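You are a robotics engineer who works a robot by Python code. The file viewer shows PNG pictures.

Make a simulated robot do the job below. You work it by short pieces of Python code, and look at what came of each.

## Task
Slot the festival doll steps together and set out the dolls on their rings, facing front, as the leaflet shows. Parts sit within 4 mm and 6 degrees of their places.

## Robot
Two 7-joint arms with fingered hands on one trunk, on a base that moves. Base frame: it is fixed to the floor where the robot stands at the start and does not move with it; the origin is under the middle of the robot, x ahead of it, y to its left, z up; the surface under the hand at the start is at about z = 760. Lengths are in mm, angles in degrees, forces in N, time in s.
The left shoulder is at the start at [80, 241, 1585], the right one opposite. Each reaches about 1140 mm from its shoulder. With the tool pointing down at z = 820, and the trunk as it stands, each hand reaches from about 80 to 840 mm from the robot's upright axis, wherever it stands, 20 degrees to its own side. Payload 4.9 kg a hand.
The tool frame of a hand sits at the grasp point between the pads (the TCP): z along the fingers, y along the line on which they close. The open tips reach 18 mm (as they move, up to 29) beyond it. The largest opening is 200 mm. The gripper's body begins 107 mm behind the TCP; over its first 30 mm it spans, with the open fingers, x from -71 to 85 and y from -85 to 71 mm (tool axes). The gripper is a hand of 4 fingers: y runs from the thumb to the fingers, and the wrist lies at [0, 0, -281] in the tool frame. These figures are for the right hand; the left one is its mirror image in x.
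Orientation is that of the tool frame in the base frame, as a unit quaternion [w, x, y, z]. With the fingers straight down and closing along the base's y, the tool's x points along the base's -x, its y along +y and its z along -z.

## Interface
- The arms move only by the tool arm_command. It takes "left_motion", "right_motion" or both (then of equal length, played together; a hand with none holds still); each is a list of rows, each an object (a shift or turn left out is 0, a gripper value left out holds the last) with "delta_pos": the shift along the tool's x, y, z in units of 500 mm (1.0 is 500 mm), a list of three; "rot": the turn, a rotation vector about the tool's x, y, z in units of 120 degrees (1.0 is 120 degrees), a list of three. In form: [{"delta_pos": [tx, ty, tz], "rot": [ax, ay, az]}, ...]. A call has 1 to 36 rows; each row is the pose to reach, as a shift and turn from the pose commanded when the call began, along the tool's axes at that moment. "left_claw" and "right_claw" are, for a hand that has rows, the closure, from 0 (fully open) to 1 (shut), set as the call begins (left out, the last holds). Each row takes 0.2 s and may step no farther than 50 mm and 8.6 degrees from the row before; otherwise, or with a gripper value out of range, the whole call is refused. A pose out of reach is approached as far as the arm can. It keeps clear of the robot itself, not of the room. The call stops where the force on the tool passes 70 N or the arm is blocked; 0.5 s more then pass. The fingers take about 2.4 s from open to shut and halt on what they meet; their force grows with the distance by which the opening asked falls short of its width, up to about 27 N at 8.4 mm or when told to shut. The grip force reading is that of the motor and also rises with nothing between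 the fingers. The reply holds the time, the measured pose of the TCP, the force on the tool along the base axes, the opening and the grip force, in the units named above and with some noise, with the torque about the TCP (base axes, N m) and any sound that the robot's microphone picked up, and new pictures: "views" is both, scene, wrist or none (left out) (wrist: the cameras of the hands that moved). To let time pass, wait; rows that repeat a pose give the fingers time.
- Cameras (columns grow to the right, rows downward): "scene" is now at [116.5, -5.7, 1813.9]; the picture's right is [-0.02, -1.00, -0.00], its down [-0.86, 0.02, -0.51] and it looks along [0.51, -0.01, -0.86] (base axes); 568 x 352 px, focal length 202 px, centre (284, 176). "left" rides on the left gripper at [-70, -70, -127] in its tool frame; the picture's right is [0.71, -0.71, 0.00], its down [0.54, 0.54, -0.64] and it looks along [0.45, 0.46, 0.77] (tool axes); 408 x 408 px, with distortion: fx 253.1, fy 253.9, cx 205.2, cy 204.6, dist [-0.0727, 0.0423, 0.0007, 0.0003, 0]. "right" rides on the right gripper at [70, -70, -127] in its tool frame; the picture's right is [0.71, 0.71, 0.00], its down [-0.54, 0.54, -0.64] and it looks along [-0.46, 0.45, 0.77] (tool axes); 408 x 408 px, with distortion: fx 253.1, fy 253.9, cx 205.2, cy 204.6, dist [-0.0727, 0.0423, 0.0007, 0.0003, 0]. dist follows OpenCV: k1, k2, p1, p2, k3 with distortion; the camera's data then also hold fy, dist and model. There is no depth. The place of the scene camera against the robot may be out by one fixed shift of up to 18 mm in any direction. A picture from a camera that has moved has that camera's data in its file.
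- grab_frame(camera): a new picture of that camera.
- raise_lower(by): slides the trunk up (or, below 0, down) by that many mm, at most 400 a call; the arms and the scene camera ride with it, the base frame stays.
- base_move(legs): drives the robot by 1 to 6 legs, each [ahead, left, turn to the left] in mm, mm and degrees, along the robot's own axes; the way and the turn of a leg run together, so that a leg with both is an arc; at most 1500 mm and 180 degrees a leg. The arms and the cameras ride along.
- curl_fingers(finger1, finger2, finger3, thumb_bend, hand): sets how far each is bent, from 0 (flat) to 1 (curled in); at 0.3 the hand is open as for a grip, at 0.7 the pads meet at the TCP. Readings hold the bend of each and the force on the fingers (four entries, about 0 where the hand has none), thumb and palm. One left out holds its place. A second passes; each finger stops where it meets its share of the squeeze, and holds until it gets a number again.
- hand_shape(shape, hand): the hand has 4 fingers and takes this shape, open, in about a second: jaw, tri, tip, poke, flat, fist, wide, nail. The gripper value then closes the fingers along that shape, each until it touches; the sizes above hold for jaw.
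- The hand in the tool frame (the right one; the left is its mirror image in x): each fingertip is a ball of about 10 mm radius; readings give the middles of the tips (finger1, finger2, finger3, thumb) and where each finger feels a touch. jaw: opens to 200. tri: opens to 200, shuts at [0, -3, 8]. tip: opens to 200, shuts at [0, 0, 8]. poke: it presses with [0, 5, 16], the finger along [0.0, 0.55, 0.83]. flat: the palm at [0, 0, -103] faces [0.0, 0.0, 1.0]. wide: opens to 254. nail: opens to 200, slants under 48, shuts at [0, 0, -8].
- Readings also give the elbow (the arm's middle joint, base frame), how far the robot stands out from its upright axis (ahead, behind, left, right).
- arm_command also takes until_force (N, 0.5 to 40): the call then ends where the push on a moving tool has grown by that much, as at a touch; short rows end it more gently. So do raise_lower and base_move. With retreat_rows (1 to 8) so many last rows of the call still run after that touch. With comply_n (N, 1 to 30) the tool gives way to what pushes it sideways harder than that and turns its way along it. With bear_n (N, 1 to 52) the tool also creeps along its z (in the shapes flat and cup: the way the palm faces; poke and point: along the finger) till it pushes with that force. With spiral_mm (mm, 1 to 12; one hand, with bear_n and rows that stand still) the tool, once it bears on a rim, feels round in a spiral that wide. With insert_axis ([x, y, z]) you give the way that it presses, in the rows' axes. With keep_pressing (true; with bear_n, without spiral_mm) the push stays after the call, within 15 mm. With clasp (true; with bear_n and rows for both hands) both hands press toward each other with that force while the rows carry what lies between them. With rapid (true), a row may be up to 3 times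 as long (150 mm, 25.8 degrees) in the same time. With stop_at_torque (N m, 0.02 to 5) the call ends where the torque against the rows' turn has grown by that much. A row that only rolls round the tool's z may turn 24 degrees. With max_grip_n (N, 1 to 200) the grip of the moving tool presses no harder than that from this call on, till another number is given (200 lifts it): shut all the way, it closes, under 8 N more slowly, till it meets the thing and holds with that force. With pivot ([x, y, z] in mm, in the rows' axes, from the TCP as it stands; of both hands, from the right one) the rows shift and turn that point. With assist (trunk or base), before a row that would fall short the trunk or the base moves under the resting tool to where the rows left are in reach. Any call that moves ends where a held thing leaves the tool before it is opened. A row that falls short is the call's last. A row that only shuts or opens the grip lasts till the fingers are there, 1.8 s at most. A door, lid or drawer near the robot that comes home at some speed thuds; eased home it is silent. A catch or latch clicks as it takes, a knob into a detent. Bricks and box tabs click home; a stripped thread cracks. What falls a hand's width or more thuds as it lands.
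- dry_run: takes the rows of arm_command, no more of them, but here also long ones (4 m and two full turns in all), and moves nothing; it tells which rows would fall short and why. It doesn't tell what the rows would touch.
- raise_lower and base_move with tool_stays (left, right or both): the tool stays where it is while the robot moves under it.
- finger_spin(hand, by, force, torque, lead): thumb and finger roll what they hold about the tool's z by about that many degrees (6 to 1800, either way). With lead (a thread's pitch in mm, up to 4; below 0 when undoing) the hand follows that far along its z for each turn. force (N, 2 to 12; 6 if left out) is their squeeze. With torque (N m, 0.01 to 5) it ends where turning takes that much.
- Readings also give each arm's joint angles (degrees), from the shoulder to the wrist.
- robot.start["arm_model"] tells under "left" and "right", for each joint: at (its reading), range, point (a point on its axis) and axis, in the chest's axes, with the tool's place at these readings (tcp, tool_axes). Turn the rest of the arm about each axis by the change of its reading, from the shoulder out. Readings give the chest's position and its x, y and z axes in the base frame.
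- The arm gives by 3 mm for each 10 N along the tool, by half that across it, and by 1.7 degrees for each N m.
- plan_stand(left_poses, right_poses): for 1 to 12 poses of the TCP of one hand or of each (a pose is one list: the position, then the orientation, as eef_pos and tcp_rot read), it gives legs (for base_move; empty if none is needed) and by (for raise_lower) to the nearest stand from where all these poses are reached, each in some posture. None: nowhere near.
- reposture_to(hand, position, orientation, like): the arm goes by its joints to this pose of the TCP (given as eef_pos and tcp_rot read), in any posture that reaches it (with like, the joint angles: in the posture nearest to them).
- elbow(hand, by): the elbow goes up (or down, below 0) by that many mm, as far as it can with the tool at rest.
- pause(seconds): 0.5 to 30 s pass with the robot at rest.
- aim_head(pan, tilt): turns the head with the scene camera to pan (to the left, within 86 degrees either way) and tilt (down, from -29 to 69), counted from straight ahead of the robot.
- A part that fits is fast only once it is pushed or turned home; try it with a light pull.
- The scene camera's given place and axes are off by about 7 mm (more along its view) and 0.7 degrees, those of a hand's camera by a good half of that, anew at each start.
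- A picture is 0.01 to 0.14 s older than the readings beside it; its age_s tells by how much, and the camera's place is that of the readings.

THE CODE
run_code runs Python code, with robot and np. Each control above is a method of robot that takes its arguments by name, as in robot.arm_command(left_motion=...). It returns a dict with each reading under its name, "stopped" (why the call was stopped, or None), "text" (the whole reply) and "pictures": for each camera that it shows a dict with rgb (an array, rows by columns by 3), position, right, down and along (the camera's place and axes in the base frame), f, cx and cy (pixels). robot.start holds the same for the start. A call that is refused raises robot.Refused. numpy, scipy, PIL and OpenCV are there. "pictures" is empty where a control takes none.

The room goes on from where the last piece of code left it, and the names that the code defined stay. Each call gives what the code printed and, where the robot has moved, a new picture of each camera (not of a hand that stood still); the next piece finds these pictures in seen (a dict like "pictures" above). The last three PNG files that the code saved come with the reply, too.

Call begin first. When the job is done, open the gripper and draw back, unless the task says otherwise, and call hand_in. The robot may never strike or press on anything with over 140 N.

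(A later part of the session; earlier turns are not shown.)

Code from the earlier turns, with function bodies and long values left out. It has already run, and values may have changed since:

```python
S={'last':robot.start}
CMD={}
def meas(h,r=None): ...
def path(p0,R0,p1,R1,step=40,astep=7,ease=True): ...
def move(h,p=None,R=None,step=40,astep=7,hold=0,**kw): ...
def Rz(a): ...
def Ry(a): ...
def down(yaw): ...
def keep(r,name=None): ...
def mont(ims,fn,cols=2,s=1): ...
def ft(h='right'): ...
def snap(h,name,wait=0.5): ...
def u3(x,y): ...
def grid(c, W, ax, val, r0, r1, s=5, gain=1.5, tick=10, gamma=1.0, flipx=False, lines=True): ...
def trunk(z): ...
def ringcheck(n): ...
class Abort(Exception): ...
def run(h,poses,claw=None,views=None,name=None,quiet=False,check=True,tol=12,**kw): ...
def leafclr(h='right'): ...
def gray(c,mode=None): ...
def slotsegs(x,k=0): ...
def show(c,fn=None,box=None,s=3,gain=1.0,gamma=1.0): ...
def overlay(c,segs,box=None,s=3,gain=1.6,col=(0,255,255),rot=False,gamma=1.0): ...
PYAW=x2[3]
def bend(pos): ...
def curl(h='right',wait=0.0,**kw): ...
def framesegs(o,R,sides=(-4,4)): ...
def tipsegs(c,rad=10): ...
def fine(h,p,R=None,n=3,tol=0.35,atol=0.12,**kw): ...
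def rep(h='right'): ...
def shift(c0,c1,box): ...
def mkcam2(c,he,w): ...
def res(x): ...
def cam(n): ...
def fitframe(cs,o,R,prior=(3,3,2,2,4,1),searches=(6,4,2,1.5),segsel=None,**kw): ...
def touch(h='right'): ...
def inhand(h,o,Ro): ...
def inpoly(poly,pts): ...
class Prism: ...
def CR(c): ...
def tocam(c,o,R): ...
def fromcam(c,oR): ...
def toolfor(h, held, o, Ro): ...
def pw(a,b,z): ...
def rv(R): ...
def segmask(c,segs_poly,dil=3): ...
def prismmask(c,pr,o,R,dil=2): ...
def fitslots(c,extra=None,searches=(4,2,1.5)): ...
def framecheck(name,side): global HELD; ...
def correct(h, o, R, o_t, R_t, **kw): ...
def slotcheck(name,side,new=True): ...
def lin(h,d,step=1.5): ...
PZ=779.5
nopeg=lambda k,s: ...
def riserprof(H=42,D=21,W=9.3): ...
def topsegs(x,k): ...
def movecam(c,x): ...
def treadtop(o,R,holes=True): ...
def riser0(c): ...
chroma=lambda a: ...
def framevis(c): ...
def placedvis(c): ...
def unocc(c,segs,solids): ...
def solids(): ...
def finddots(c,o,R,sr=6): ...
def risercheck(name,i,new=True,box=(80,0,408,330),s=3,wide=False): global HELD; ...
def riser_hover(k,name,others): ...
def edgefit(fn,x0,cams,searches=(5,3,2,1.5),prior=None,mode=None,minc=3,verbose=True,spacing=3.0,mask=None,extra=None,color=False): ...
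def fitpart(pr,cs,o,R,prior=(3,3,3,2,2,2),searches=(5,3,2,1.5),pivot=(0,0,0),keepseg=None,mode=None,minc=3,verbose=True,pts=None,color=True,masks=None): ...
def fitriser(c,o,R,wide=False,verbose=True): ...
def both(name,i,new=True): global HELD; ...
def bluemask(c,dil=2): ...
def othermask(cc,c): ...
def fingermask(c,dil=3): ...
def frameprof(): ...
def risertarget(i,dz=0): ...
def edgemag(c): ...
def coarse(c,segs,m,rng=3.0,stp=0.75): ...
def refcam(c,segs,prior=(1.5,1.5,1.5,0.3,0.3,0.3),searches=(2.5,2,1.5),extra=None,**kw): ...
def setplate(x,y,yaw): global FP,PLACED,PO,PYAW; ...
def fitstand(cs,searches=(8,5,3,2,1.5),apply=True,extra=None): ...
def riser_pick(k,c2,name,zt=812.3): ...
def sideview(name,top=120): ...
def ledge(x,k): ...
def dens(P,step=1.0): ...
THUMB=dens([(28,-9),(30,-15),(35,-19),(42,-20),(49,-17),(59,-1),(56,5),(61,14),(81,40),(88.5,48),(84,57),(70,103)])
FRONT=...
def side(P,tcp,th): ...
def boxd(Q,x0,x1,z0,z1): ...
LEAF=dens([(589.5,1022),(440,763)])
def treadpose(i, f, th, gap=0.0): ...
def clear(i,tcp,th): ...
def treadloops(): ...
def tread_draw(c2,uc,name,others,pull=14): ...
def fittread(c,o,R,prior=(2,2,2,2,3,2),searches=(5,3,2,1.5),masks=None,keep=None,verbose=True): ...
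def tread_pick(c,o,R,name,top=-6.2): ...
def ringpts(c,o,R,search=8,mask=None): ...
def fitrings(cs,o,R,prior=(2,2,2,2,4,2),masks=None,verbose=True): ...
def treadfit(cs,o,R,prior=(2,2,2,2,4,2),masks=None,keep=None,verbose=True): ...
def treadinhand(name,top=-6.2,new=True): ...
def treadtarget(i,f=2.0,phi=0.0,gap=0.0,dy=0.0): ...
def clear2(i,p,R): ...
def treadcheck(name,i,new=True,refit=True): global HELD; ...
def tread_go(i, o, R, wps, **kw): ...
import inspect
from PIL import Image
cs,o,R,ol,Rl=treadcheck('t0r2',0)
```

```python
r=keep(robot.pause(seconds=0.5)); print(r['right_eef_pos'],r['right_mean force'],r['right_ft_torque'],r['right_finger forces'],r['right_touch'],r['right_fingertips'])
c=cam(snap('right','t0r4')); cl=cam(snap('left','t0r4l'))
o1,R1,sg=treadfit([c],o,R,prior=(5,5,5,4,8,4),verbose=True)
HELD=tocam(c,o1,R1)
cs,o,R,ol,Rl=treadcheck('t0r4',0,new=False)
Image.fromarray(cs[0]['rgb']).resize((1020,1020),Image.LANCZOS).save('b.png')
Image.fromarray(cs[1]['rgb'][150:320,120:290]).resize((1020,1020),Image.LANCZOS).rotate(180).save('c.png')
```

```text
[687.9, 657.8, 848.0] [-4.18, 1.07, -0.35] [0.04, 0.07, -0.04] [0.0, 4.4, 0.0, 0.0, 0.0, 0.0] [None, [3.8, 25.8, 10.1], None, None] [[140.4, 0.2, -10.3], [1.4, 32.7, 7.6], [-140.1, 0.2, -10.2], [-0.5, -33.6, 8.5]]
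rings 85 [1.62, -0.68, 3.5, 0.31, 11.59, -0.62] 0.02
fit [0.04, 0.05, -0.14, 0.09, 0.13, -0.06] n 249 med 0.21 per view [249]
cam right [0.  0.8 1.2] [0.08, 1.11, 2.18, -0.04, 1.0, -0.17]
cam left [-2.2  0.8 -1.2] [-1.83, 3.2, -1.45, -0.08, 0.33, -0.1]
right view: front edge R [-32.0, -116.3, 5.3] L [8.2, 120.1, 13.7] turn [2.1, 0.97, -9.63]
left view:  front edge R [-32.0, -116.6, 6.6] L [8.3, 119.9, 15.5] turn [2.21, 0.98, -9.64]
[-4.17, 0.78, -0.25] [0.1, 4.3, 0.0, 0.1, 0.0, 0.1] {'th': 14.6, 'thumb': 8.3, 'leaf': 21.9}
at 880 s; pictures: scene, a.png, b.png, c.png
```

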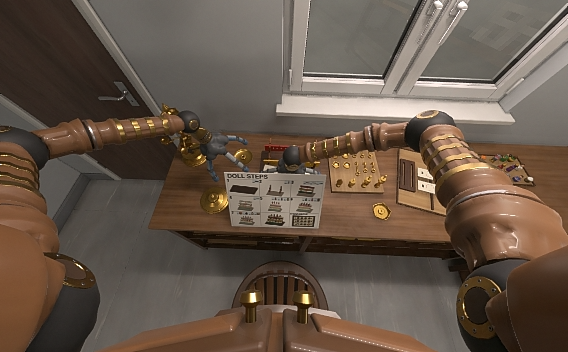

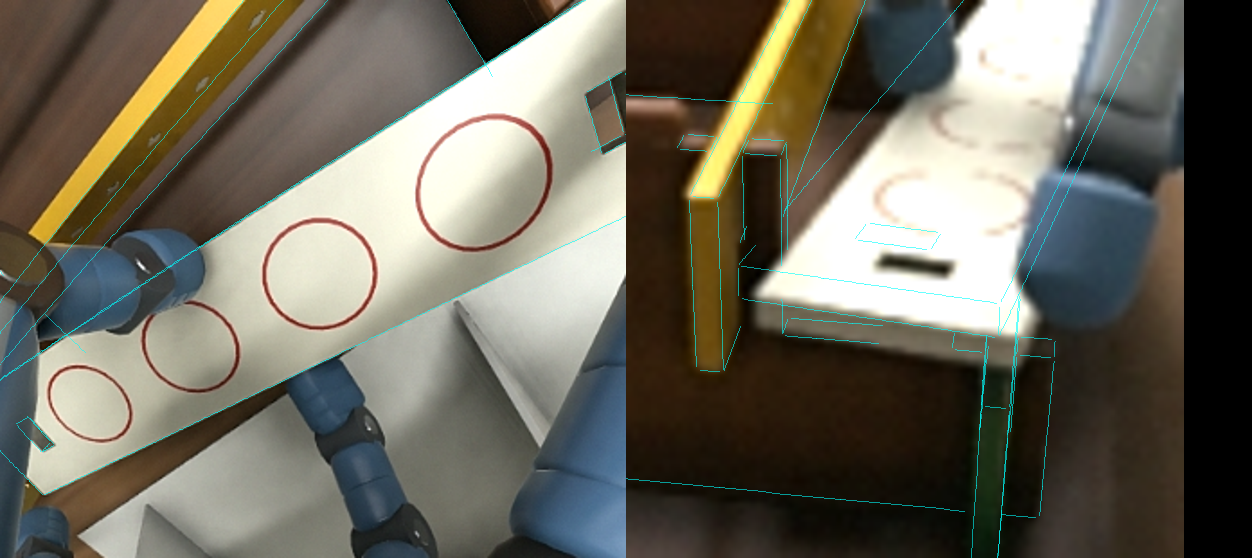

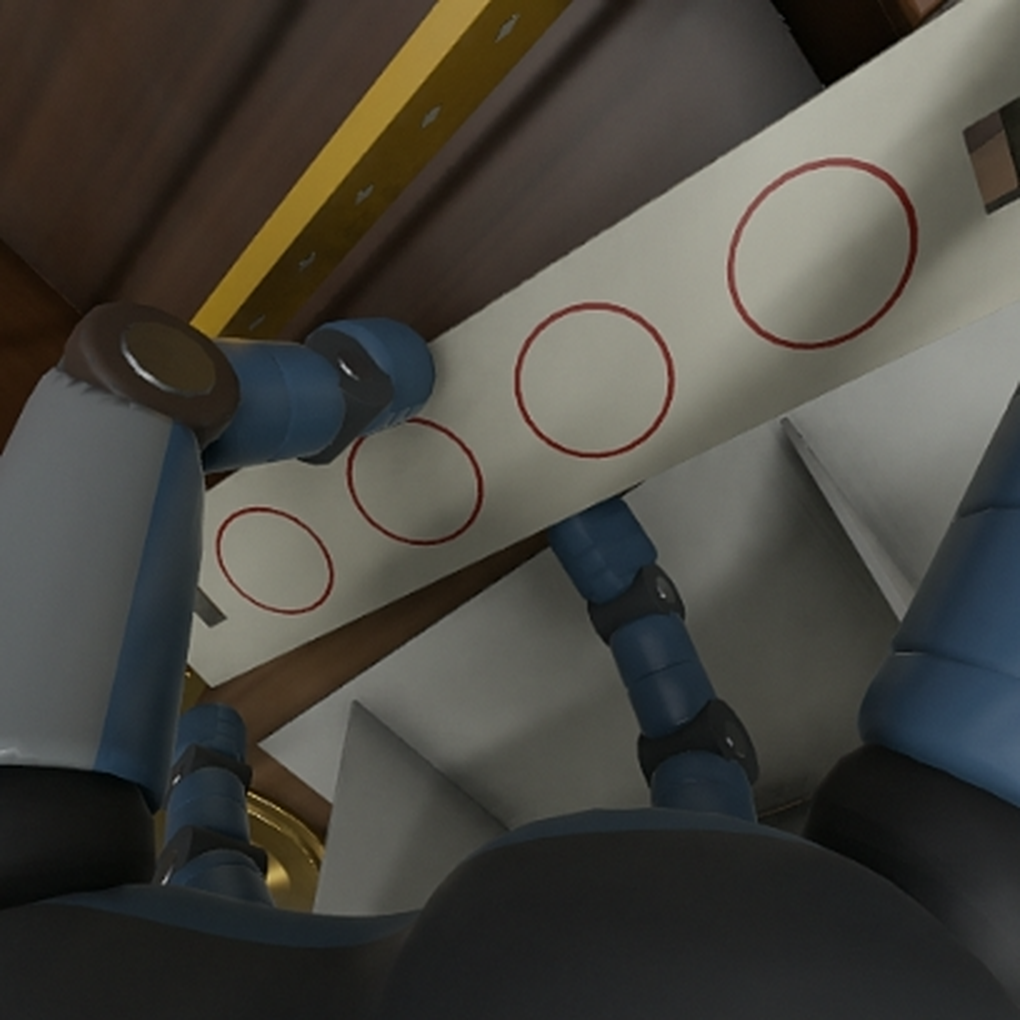

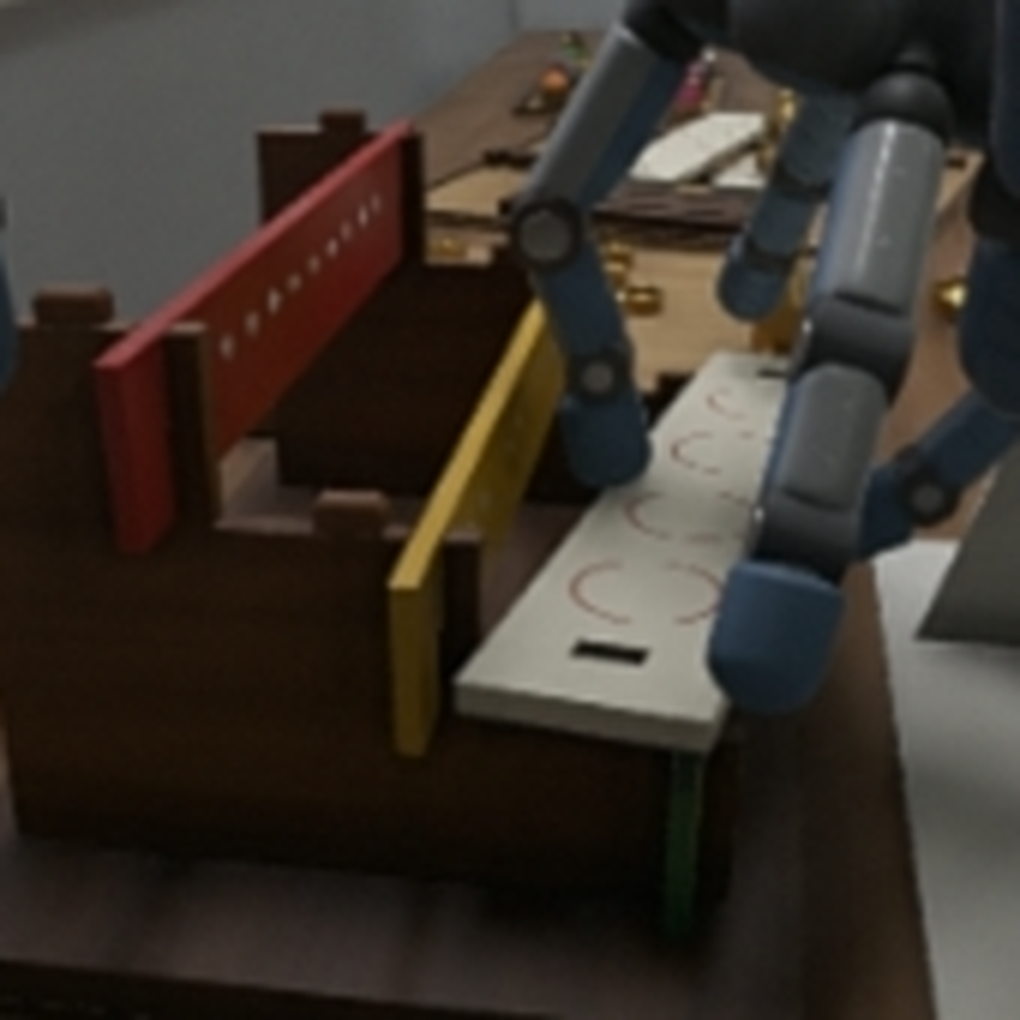

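```python
r=curl(finger2=bend(37),thumb_bend=bend(33.6),wait=0.5); print(S['last']['right_mean force'])
r=curl(finger2=bend(44),thumb_bend=bend(33.6),wait=0.5); print(S['last']['right_mean force'])
c=cam(snap('right','t0r5')); cl=cam(snap('left','t0r5l'))
o1,R1,sg=treadfit([c],o,R,prior=(5,5,5,4,8,4),verbose=True)
HELD=tocam(c,o1,R1)
cs,o,R,ol,Rl=treadcheck('t0r5',0,new=False)
Image.fromarray(cs[1]['rgb'][150:320,120:290]).resize((1020,1020),Image.LANCZOS).rotate(180).save('c.png')
print(THUMB,FRONT,LEAF[[0,-1]]); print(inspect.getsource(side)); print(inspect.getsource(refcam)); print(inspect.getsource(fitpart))
```

```text
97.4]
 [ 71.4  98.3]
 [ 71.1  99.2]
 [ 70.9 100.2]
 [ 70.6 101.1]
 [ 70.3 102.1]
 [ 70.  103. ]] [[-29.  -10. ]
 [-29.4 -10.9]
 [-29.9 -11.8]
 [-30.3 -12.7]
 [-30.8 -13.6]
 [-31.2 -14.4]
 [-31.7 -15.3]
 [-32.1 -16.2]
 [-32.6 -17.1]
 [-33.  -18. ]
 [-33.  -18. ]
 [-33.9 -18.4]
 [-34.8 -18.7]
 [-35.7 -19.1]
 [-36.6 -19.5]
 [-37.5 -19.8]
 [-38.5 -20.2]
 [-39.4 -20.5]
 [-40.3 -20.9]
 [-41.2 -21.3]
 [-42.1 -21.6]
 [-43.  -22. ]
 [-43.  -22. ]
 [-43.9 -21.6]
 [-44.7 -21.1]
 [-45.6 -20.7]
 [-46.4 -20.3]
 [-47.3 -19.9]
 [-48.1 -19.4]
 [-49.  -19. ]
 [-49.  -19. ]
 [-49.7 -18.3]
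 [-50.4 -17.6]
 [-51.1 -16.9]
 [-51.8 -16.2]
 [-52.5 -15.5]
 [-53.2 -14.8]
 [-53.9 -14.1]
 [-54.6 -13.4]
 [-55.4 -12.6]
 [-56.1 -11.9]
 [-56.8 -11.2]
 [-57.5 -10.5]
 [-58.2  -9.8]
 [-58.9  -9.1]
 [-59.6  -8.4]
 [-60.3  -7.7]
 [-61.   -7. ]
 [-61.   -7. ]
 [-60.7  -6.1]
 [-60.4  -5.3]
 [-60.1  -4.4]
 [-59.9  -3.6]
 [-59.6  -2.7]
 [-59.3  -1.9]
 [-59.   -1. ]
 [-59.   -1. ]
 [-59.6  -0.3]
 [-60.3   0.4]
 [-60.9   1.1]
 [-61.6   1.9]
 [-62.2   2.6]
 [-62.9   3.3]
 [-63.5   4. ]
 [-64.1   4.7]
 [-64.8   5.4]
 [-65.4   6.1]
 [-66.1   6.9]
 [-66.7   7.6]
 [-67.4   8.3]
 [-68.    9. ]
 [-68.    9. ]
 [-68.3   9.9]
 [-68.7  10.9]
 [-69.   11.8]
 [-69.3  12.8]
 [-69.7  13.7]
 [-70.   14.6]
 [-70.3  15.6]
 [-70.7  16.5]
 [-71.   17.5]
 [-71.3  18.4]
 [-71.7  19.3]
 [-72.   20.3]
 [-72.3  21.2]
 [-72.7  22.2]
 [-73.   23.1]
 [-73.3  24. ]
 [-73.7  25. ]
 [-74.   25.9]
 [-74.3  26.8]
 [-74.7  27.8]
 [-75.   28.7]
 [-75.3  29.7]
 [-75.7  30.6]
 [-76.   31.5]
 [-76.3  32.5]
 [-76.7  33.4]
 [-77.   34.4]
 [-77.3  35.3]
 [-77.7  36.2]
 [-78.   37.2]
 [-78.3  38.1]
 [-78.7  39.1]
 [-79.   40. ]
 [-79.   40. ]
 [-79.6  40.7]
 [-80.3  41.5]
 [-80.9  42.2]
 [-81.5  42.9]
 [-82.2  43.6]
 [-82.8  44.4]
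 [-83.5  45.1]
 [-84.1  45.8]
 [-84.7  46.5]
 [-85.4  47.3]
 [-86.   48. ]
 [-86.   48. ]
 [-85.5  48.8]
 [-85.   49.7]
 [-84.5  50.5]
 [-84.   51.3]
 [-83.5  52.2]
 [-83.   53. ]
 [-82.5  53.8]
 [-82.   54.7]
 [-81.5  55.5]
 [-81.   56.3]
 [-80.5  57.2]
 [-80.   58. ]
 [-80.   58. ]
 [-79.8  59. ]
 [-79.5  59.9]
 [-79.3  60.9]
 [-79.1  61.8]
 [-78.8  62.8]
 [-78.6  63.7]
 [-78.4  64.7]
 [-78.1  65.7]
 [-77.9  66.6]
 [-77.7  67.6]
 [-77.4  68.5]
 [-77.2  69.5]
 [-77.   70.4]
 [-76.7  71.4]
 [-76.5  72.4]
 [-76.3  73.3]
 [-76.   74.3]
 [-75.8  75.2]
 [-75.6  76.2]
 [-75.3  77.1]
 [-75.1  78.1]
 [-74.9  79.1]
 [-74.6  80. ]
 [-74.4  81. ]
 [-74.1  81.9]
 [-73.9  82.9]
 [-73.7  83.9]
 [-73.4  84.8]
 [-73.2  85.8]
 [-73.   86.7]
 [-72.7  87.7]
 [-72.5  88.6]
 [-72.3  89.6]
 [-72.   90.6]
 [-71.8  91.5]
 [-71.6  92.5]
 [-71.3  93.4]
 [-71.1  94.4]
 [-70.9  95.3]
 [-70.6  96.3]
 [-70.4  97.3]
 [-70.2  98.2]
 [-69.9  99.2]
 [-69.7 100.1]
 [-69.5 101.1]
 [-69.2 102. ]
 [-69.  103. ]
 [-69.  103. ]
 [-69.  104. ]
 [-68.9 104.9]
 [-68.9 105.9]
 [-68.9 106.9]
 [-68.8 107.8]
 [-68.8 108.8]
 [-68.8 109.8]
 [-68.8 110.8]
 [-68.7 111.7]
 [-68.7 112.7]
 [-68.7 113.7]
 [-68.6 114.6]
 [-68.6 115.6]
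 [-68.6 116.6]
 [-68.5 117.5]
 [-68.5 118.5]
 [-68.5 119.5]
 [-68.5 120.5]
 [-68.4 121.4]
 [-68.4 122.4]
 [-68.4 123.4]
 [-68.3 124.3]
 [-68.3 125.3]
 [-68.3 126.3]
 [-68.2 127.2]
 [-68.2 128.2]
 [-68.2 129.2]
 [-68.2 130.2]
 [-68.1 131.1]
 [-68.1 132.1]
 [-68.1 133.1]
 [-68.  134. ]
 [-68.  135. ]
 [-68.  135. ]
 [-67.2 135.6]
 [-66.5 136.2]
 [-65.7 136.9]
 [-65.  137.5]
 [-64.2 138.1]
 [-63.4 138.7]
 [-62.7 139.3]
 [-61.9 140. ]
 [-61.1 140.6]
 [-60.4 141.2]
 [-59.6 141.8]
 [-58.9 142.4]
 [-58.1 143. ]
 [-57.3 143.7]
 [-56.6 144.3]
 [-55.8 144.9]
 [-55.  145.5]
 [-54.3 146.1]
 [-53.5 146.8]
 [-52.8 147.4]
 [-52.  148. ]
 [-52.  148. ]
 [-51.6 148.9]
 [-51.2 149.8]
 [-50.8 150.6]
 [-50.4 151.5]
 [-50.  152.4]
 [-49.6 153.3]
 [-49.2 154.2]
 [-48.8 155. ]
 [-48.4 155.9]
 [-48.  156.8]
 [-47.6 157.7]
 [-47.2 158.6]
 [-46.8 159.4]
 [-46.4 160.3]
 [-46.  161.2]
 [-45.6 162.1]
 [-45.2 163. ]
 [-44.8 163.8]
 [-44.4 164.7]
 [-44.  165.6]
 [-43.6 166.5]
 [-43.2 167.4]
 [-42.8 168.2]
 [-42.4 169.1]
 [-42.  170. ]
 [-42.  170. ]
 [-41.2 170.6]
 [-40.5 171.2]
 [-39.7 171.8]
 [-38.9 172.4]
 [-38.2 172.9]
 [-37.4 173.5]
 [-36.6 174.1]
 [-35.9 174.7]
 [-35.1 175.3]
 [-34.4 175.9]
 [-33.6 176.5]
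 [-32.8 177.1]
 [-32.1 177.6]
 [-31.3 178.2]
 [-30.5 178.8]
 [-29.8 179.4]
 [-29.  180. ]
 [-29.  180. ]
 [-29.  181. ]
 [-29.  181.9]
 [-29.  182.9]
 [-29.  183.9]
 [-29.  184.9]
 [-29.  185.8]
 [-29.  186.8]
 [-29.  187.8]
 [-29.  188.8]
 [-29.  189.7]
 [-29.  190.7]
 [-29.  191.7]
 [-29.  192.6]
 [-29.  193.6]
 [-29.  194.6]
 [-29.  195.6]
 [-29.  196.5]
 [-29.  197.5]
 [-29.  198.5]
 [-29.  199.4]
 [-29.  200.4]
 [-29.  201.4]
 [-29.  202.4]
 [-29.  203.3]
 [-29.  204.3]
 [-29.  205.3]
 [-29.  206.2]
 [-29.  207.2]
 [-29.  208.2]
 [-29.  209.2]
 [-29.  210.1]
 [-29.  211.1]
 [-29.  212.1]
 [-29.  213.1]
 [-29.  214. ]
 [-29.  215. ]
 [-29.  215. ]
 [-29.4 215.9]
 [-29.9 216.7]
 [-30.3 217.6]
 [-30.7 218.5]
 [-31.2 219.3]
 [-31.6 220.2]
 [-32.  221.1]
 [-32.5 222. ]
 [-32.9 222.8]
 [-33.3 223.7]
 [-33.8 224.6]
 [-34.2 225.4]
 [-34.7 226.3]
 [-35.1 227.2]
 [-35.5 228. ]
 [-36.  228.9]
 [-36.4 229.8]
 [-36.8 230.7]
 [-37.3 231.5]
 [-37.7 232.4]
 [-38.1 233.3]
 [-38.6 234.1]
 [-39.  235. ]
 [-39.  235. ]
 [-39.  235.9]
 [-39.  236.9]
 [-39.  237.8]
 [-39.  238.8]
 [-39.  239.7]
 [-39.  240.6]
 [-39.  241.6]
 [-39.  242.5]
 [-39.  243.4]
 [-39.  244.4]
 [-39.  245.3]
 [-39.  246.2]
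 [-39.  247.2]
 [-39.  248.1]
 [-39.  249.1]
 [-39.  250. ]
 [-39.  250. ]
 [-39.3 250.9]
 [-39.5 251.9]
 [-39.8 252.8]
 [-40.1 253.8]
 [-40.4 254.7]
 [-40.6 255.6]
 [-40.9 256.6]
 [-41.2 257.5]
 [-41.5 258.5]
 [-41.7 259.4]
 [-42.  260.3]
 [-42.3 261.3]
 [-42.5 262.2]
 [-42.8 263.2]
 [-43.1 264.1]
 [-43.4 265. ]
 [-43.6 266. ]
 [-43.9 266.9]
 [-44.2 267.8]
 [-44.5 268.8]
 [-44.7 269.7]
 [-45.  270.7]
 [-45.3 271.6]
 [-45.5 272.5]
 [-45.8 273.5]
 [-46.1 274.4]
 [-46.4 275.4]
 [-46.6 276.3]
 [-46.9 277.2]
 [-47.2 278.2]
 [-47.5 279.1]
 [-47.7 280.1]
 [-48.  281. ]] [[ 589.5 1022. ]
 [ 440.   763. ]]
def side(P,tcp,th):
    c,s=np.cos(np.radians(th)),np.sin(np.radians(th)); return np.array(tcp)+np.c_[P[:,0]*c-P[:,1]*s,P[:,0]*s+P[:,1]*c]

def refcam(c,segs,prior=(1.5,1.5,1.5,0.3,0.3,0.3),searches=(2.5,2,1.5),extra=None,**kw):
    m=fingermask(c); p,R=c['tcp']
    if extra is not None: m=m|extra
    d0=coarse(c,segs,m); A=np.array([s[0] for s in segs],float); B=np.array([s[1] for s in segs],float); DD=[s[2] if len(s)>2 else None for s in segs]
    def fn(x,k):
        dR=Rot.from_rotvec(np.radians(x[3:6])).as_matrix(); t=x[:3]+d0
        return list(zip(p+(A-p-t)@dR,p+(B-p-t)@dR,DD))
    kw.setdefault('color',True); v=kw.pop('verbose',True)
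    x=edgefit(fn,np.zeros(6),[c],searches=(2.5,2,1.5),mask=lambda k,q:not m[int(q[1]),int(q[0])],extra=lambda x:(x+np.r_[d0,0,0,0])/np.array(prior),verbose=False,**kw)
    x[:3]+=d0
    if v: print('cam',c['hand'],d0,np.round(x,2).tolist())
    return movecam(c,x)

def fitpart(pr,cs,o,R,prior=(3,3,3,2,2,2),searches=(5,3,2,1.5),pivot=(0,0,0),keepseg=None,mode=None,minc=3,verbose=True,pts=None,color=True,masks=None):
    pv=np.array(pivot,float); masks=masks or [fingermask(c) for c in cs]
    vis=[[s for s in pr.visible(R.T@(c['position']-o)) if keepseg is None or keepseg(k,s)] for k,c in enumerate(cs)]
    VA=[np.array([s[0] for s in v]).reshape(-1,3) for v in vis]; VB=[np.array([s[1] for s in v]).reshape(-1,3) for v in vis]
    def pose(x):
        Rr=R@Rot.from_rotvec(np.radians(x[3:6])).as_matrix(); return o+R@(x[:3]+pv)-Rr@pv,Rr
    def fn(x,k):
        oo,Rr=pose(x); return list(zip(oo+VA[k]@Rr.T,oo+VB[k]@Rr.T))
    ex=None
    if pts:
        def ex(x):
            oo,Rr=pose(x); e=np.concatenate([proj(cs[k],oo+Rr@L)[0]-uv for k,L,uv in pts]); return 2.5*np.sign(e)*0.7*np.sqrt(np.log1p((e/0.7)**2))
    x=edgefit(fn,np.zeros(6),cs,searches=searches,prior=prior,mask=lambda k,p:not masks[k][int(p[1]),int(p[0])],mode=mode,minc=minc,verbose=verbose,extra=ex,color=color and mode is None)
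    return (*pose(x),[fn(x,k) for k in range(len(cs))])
at 884 s; pictures: scene, a.png, c.png
```

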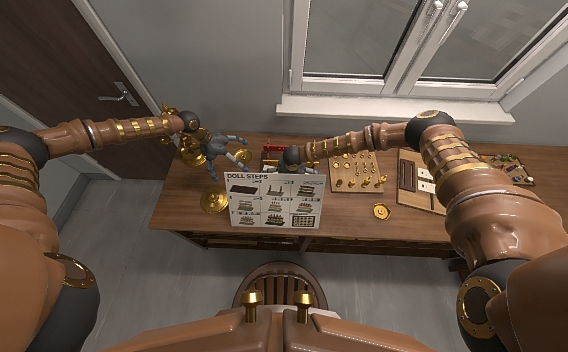

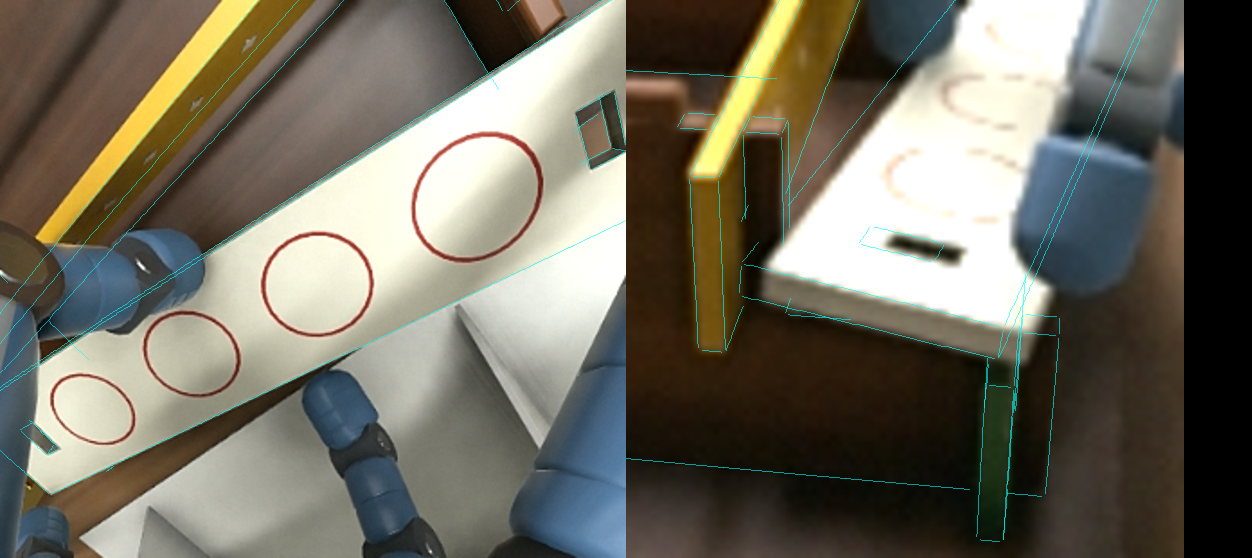

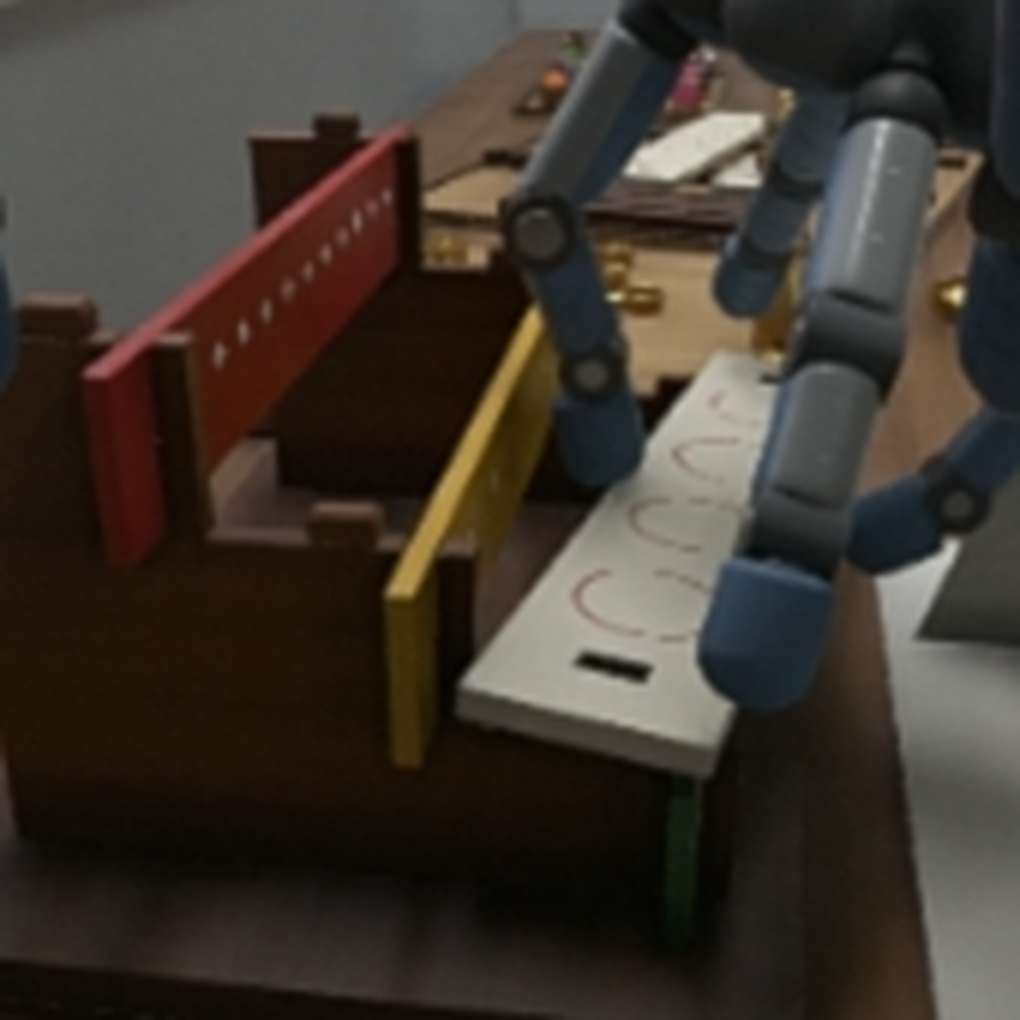

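```python
def trep(o,R,i,tag=''):
    W=lambda q:np.round(Rz(-PYAW)@(o+R@np.array(q,float)-pw(-93+62*i,0,PZ+45*(i+1))),1).tolist()
    print(tag,'front R',W([-29,-120,0]),'L',W([-29,120,0]),'rear R',W([29,-120,0]),'L',W([29,120,0]),'turn',rv(Rz(-PYAW)@R))
trep(o,R,0); print(ft('right'),S['last']['right_mean force'],CMD['right'][0],meas('right')[0])
def RT(th,yaw=90):  # hand leaning toward the robot by th
    return Rz(PYAW)@Ry(-th)@down(yaw)
print(rv(CMD['right'][1]@RT(16).T), rv(meas('right')[1]@RT(16).T))
p0=meas('right')[0]
for dx,dz,th in [(0,0,15),(0,10,15),(2,20,12),(4,35,9),(8,55,5),(20,90,0)]:
    print(dx,dz,clear2(0,p0+[dx,0,dz],RT(th)))
```

```text
front R [-30.5, -114.5, -2.5] L [8.9, 122.1, 6.7] rear R [26.5, -124.2, 2.5] L [65.9, 112.4, 11.6] turn [1.77, -5.08, -9.54]
fingers w=130.7 bend=[0.0, 0.56, 0.0, 0.61] tips=[[140.4, 0.2, -10.3], [0.2, 45.5, 9.6], [-140.1, 0.2, -10.2], [-0.2, -35.8, 9.3]] ff=[0.1, 0.0, 0.0, 0.0, 0.1, 0.1] [-0.18, -0.17, 0.23] [688.2 657.7 847.9] [689.1 655.1 847.7]
[0.09, 0.39, 1.67] [0.08, 0.23, 1.67]
0 0 {'th': 15.0, 'thumb': 4.8, 'leaf': 22.1}
0 10 {'th': 15.0, 'thumb': 5.0, 'leaf': 18.5}
2 20 {'th': 12.0, 'thumb': 5.0, 'leaf': 23.9}
4 35 {'th': 9.0, 'thumb': 7.8, 'leaf': 21.6}
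8 55 {'th': 5.0, 'thumb': 19.1, 'leaf': 28.6}
20 90 {'th': 0.0, 'thumb': 47.3, 'leaf': 44.7}
at 884 s; pictures: none, as the robot has not moved
```

```python
pa,Ra=CMD['right']; p0=pa.copy(); ps=[]
for dx,dz,th in [(-1,10,15),(1,20,12),(3,35,9),(8,55,5),(25,95,0)]:
    pb,Rb=p0+[dx,0,dz],RT(th); ps+=path(pa,Ra,pb,Rb,5,1.5,False); pa,Ra=pb,Rb
run('right',ps,until_force=3)
ims=[]
for tb,fb in [(0.6,0.6),(0.45,0.75),(0.35,0.85),(0.25,0.95)]:
    curl(thumb_bend=tb,finger2=fb,wait=0.5)
    c=cam(snap('left','fs%d'%int(tb*100)))
    p,_=meas('right')
    ims.append(grid(c,None,1,p[1],(p[0]-150,p[0]+150),(p[2]-40,p[2]+160)) if False else None)
```

```text
right t=889.7 p=[715.8 658.1 943.5] err=[2.6 0.4 0.6] aerr=[-0.1 -0.2  0.3] F=[-0.5, 0.1, 0.1] T=[-0.01, 0.02, 0.0] w=130.7 ff=0.0 stop=None
fingers w=130.7 bend=[0.0, 0.6, 0.0, 0.61] tips=[[140.4, 0.2, -10.3], [1.1, 34.6, 8.5], [-140.1, 0.2, -10.2], [-0.2, -35.8, 9.3]] ff=[0.1, 0.0, 0.0, 0.0, 0.0, 0.1]
fingers w=144.0 bend=[0.0, 0.75, 0.0, 0.45] tips=[[140.4, 0.2, -10.3], [0.6, -1.6, 0.0], [-140.1, 0.2, -10.2], [0.6, -71.9, 8.3]] ff=[0.0, 0.1, 0.0, 0.0, 0.0, 0.1]
fingers w=157.0 bend=[0.0, 0.85, 0.0, 0.34] tips=[[140.4, 0.2, -10.3], [0.0, -17.0, -22.2], [-140.1, 0.2, -10.2], [0.4, -97.8, 7.6]] ff=[0.1, 0.0, 0.0, 0.0, 0.0, 0.0]
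fingers w=168.3 bend=[0.0, 0.95, 0.0, 0.26] tips=[[140.4, 0.2, -10.3], [-0.7, -25.0, -45.4], [-140.1, 0.2, -10.2], [0.4, -117.9, 4.0]] ff=[0.0, 0.1, 0.0, 0.0, 0.0, 0.0]
at 898 s; pictures: scene, right
```

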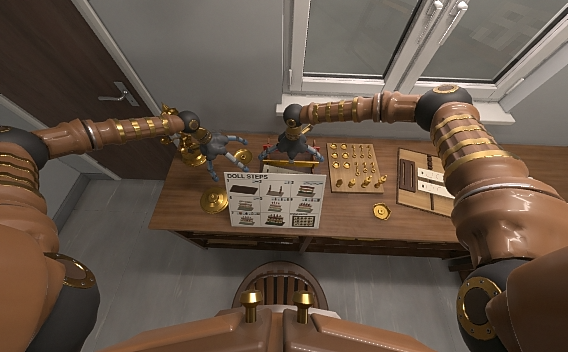

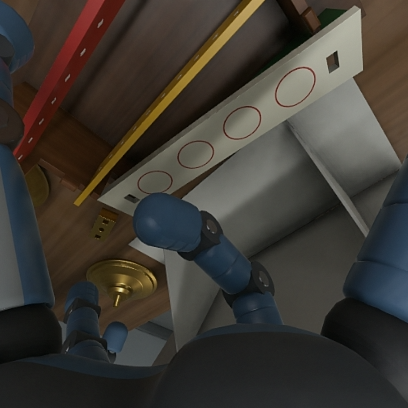

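```python
p,Rm=meas('right')
Wt=lambda a,b,z:p+Rm@np.array([-b,-a,-z])
print(Rm.round(2))
ims=[grid(cam('fs%d'%k),Wt,'v',0,(-90,150),(-40,120),s=3,gain=2.2,tick=20) for k in (60,45,35,25)]
mont(ims,'a.png')
```

```text
[[-0. -1.  0.]
 [-1.  0. -0.]
 [ 0. -0. -1.]]
at 898 s; pictures: a.png
```

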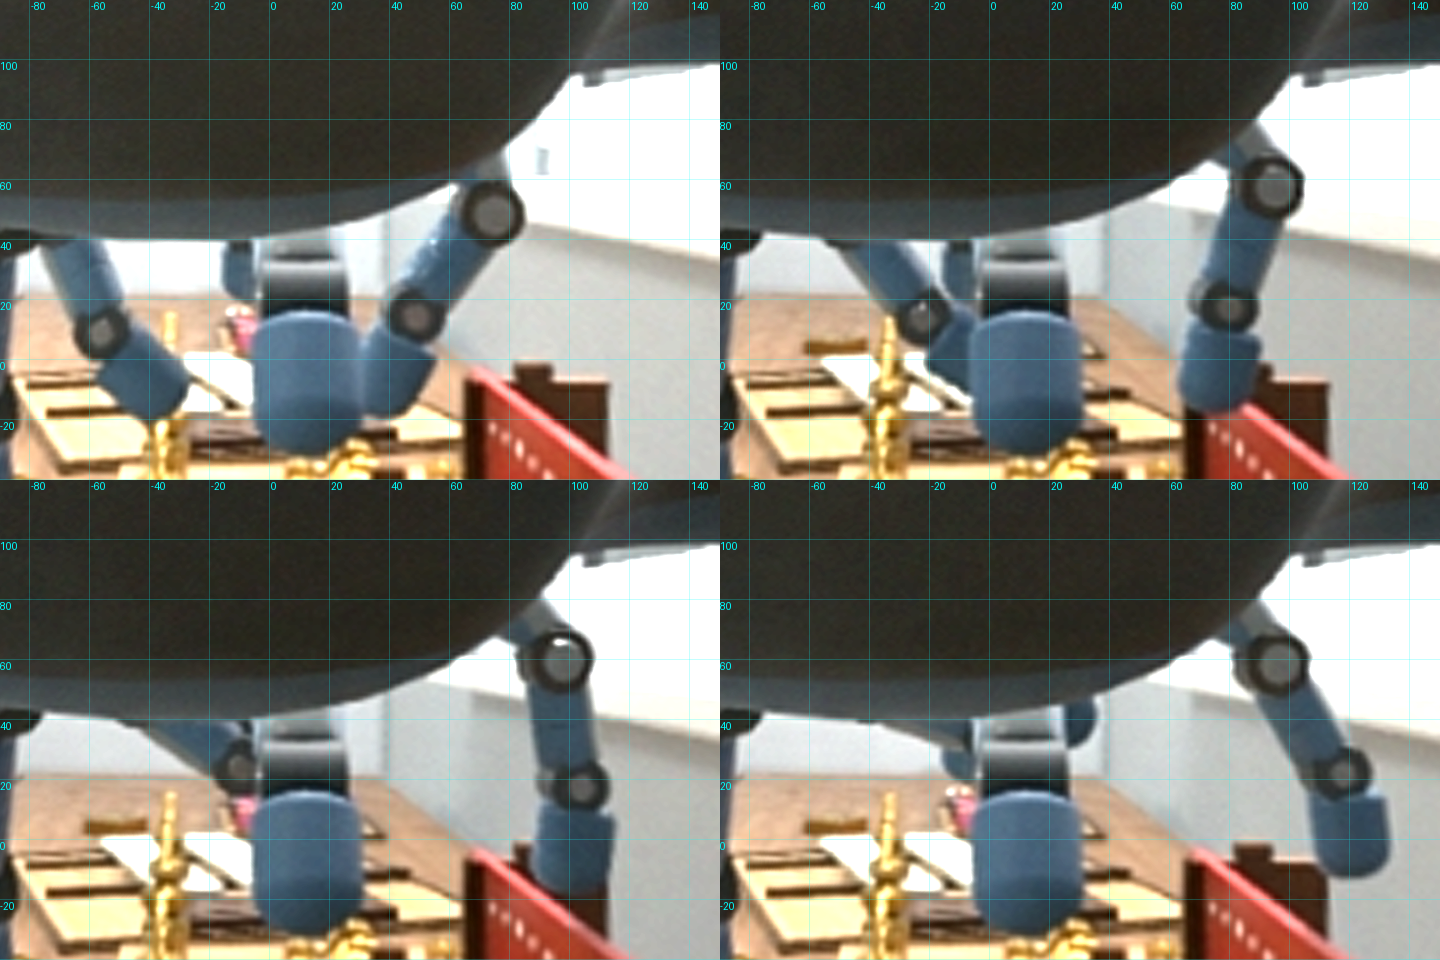

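```python
for tb,fb in [(0.45,0.72),(0.45,0.735),(0.44,0.745),(0.43,0.66)]:
    curl(thumb_bend=tb,finger2=fb,wait=0.5)
c=cam(snap('right','t0r6')); cl=cam(snap('left','t0r6l'))
o1,R1,sg=treadfit([c],o,R,prior=(5,5,5,4,8,4),verbose=True)
HELD=tocam(c,o1,R1)
cs,o,R,ol,Rl=treadcheck('t0r6',0,new=False); trep(o,R,0)
```

```text
fingers w=148.9 bend=[0.0, 0.79, 0.0, 0.39] tips=[[140.4, 0.2, -10.3], [0.1, -6.8, -8.8], [-140.1, 0.2, -10.2], [0.1, -82.3, 9.8]] ff=[0.0, 0.1, 0.0, 0.0, 0.0, 0.0]
fingers w=143.6 bend=[0.0, 0.73, 0.0, 0.45] tips=[[140.4, 0.2, -10.3], [0.1, 3.1, 3.2], [-140.1, 0.2, -10.2], [0.0, -71.5, 9.1]] ff=[0.1, 0.0, 0.0, 0.0, 0.1, 0.1]
fingers w=144.7 bend=[0.0, 0.74, 0.0, 0.45] tips=[[140.4, 0.2, -10.3], [-0.5, 1.9, 0.3], [-140.1, 0.2, -10.2], [-0.8, -73.4, 7.5]] ff=[0.0, 0.1, 0.0, 0.0, 0.1, 0.0]
fingers w=146.2 bend=[0.0, 0.66, 0.0, 0.43] tips=[[140.4, 0.2, -10.3], [-0.3, 19.4, 7.9], [-140.1, 0.2, -10.2], [0.6, -77.1, 8.8]] ff=[0.0, 0.1, 0.0, 0.0, 0.0, 0.0]
rings 96 [-2.38, -0.48, 0.44, 0.82, -15.29, 0.35] 0.06
fit [0.08, 0.05, -0.17, 0.05, -0.01, -0.01] n 308 med 0.15 per view [308]
cam right [0.8 0.8 0. ] [1.92, 1.16, -0.53, 0.09, 0.67, -0.25]
cam left [-2.2 -0.8 -1.2] [-2.89, -0.21, -0.87, 0.01, -0.05, -0.09]
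right view: front edge R [-28.9, -113.3, -11.2] L [9.5, 123.3, 1.1] turn [1.32, -19.76, -9.62]
left view:  front edge R [-34.0, -112.6, -11.4] L [4.3, 124.0, 1.3] turn [1.4, -19.95, -9.61]
[0.17, -0.07, -0.12] [0.1, 0.0, 0.0, 0.0, 0.1, 0.0] {'th': -0.4, 'thumb': 64.7, 'leaf': 52.1}
 front R [-28.9, -113.3, -11.2] L [9.5, 123.3, 1.1] rear R [24.9, -123.0, 8.2] L [63.3, 113.6, 20.5] turn [1.32, -19.76, -9.62]
at 905 s; pictures: scene, right, a.png
```

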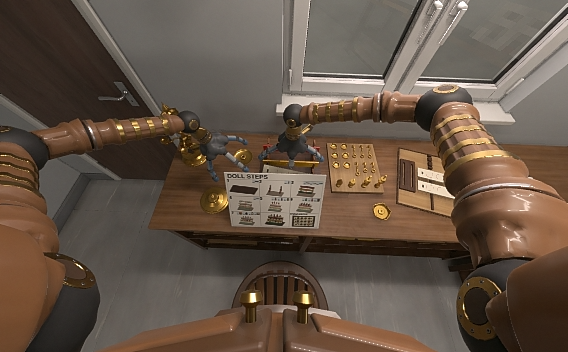

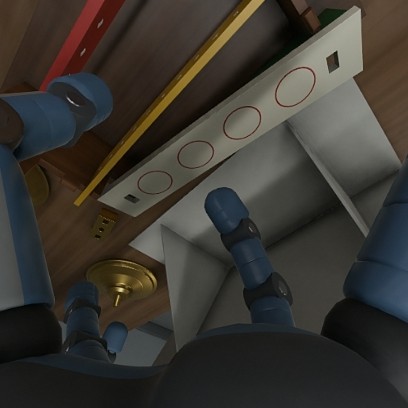

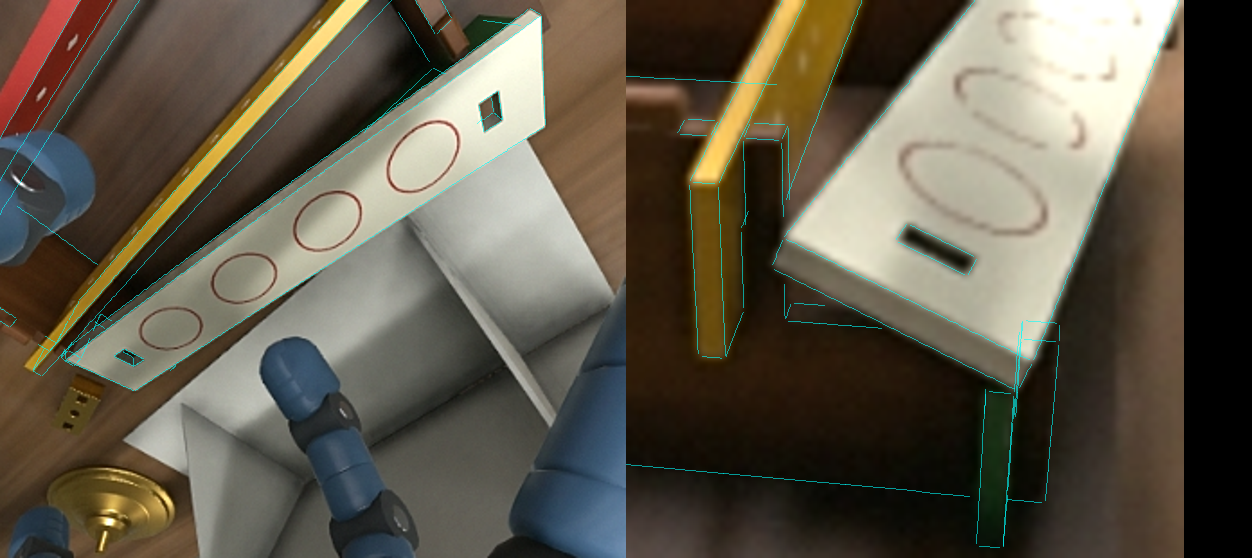

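```python
curl(finger2=bend(45),thumb_bend=0.62,wait=0.5)
move('right',CMD['right'][0]+[-12,0,-35],RT(0),until_force=3)
ims=[]
for tb,fb in [(0.85,bend(45)),(0.92,bend(45)),(1.0,bend(45)),(1.0,bend(25))]:
    curl(thumb_bend=tb,finger2=fb,wait=1.0)
    c=cam(snap('left','fs')); p,Rm=meas('right')
    Wt=lambda a,b,z:p+Rm@np.array([-b,-a,-z])
    ims.append(grid(c,Wt,'v',0,(-110,110),(-40,110),s=3,gain=2.2,tick=20))
mont(ims,'a.png')
```

```text
fingers w=129.7 bend=[0.0, 0.56, 0.0, 0.62] tips=[[140.4, 0.2, -10.3], [0.6, 43.6, 8.0], [-140.1, 0.2, -10.2], [-0.9, -29.9, 7.4]] ff=[0.0, 0.0, 0.0, 0.1, 0.0, 0.0]
right t=908.8 p=[705.9 657.3 910. ] err=[ 4.7 -0.4  2.1] aerr=[-0.1 -0.2  0.3] F=[0.4, 0.2, 0.7] T=[-0.02, -0.02, -0.03] w=129.7 ff=0.1 stop=None
fingers w=127.5 bend=[0.0, 0.56, 0.0, 0.88] tips=[[140.4, 0.2, -10.3], [0.6, 43.6, 8.0], [-140.1, 0.2, -10.2], [0.6, 20.2, -19.2]] ff=[0.0, 0.0, 0.1, 0.0, 0.0, 0.0]
fingers w=130.3 bend=[0.0, 0.56, 0.0, 0.94] tips=[[140.4, 0.2, -10.3], [0.6, 43.6, 8.0], [-140.1, 0.2, -10.2], [0.4, 28.2, -32.8]] ff=[0.0, 0.1, 0.1, 0.0, 0.1, 0.0]
fingers w=135.4 bend=[0.0, 0.56, 0.0, 1.0] tips=[[140.4, 0.2, -10.3], [0.6, 43.6, 8.0], [-140.1, 0.2, -10.2], [-0.2, 33.4, -49.7]] ff=[0.0, 0.0, 0.0, 0.1, 0.0, 0.0]
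fingers w=135.4 bend=[0.0, 0.64, 0.0, 1.0] tips=[[140.4, 0.2, -10.3], [-0.1, 24.9, 8.4], [-140.1, 0.2, -10.2], [-0.2, 33.4, -49.7]] ff=[0.0, 0.0, 0.0, 0.0, 0.1, 0.0]
at 919 s; pictures: scene, right, a.png
```

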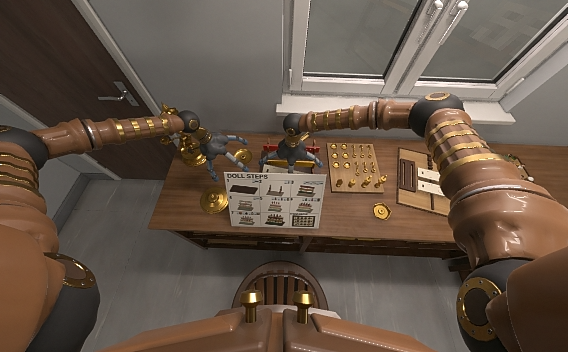

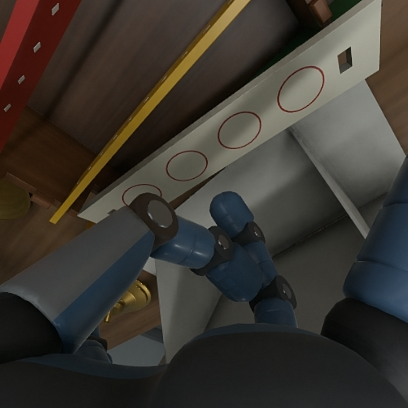

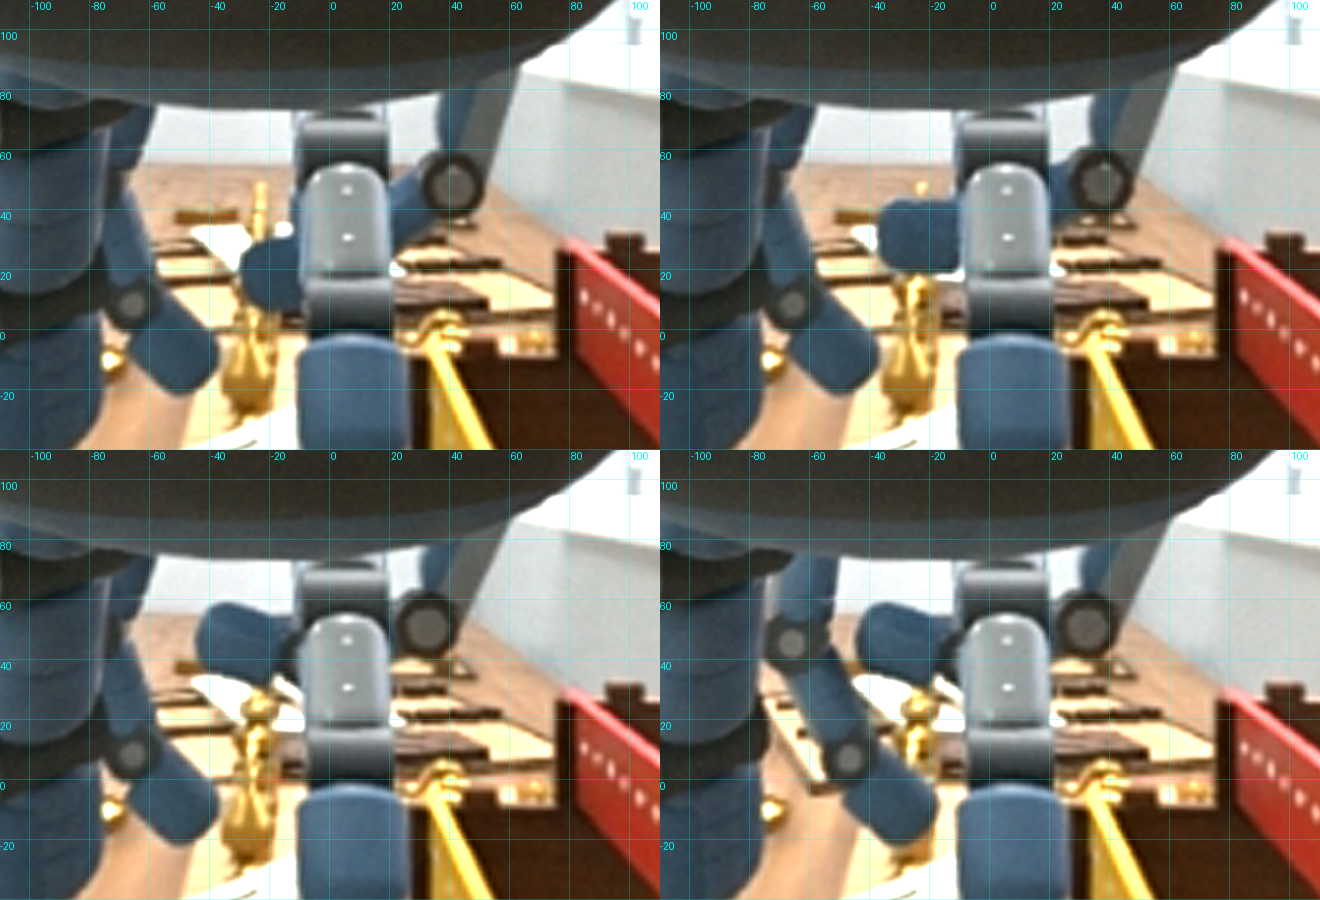

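```python
c=cam(snap('right','g1')); cl=cam(snap('left','g1l')); c2=cam('t0r6')
mont([Image.fromarray(np.clip(x['rgb']*1.5,0,255).astype(np.uint8)).resize((816,816),Image.LANCZOS) for x in (c2,cl)],'a.png')
print(c2['position'],cl['position'])
```

```text
[ 783.7  585.9 1070.7] [ 696.4 1081.1 1011.8]
at 920 s; pictures: scene, a.png
```

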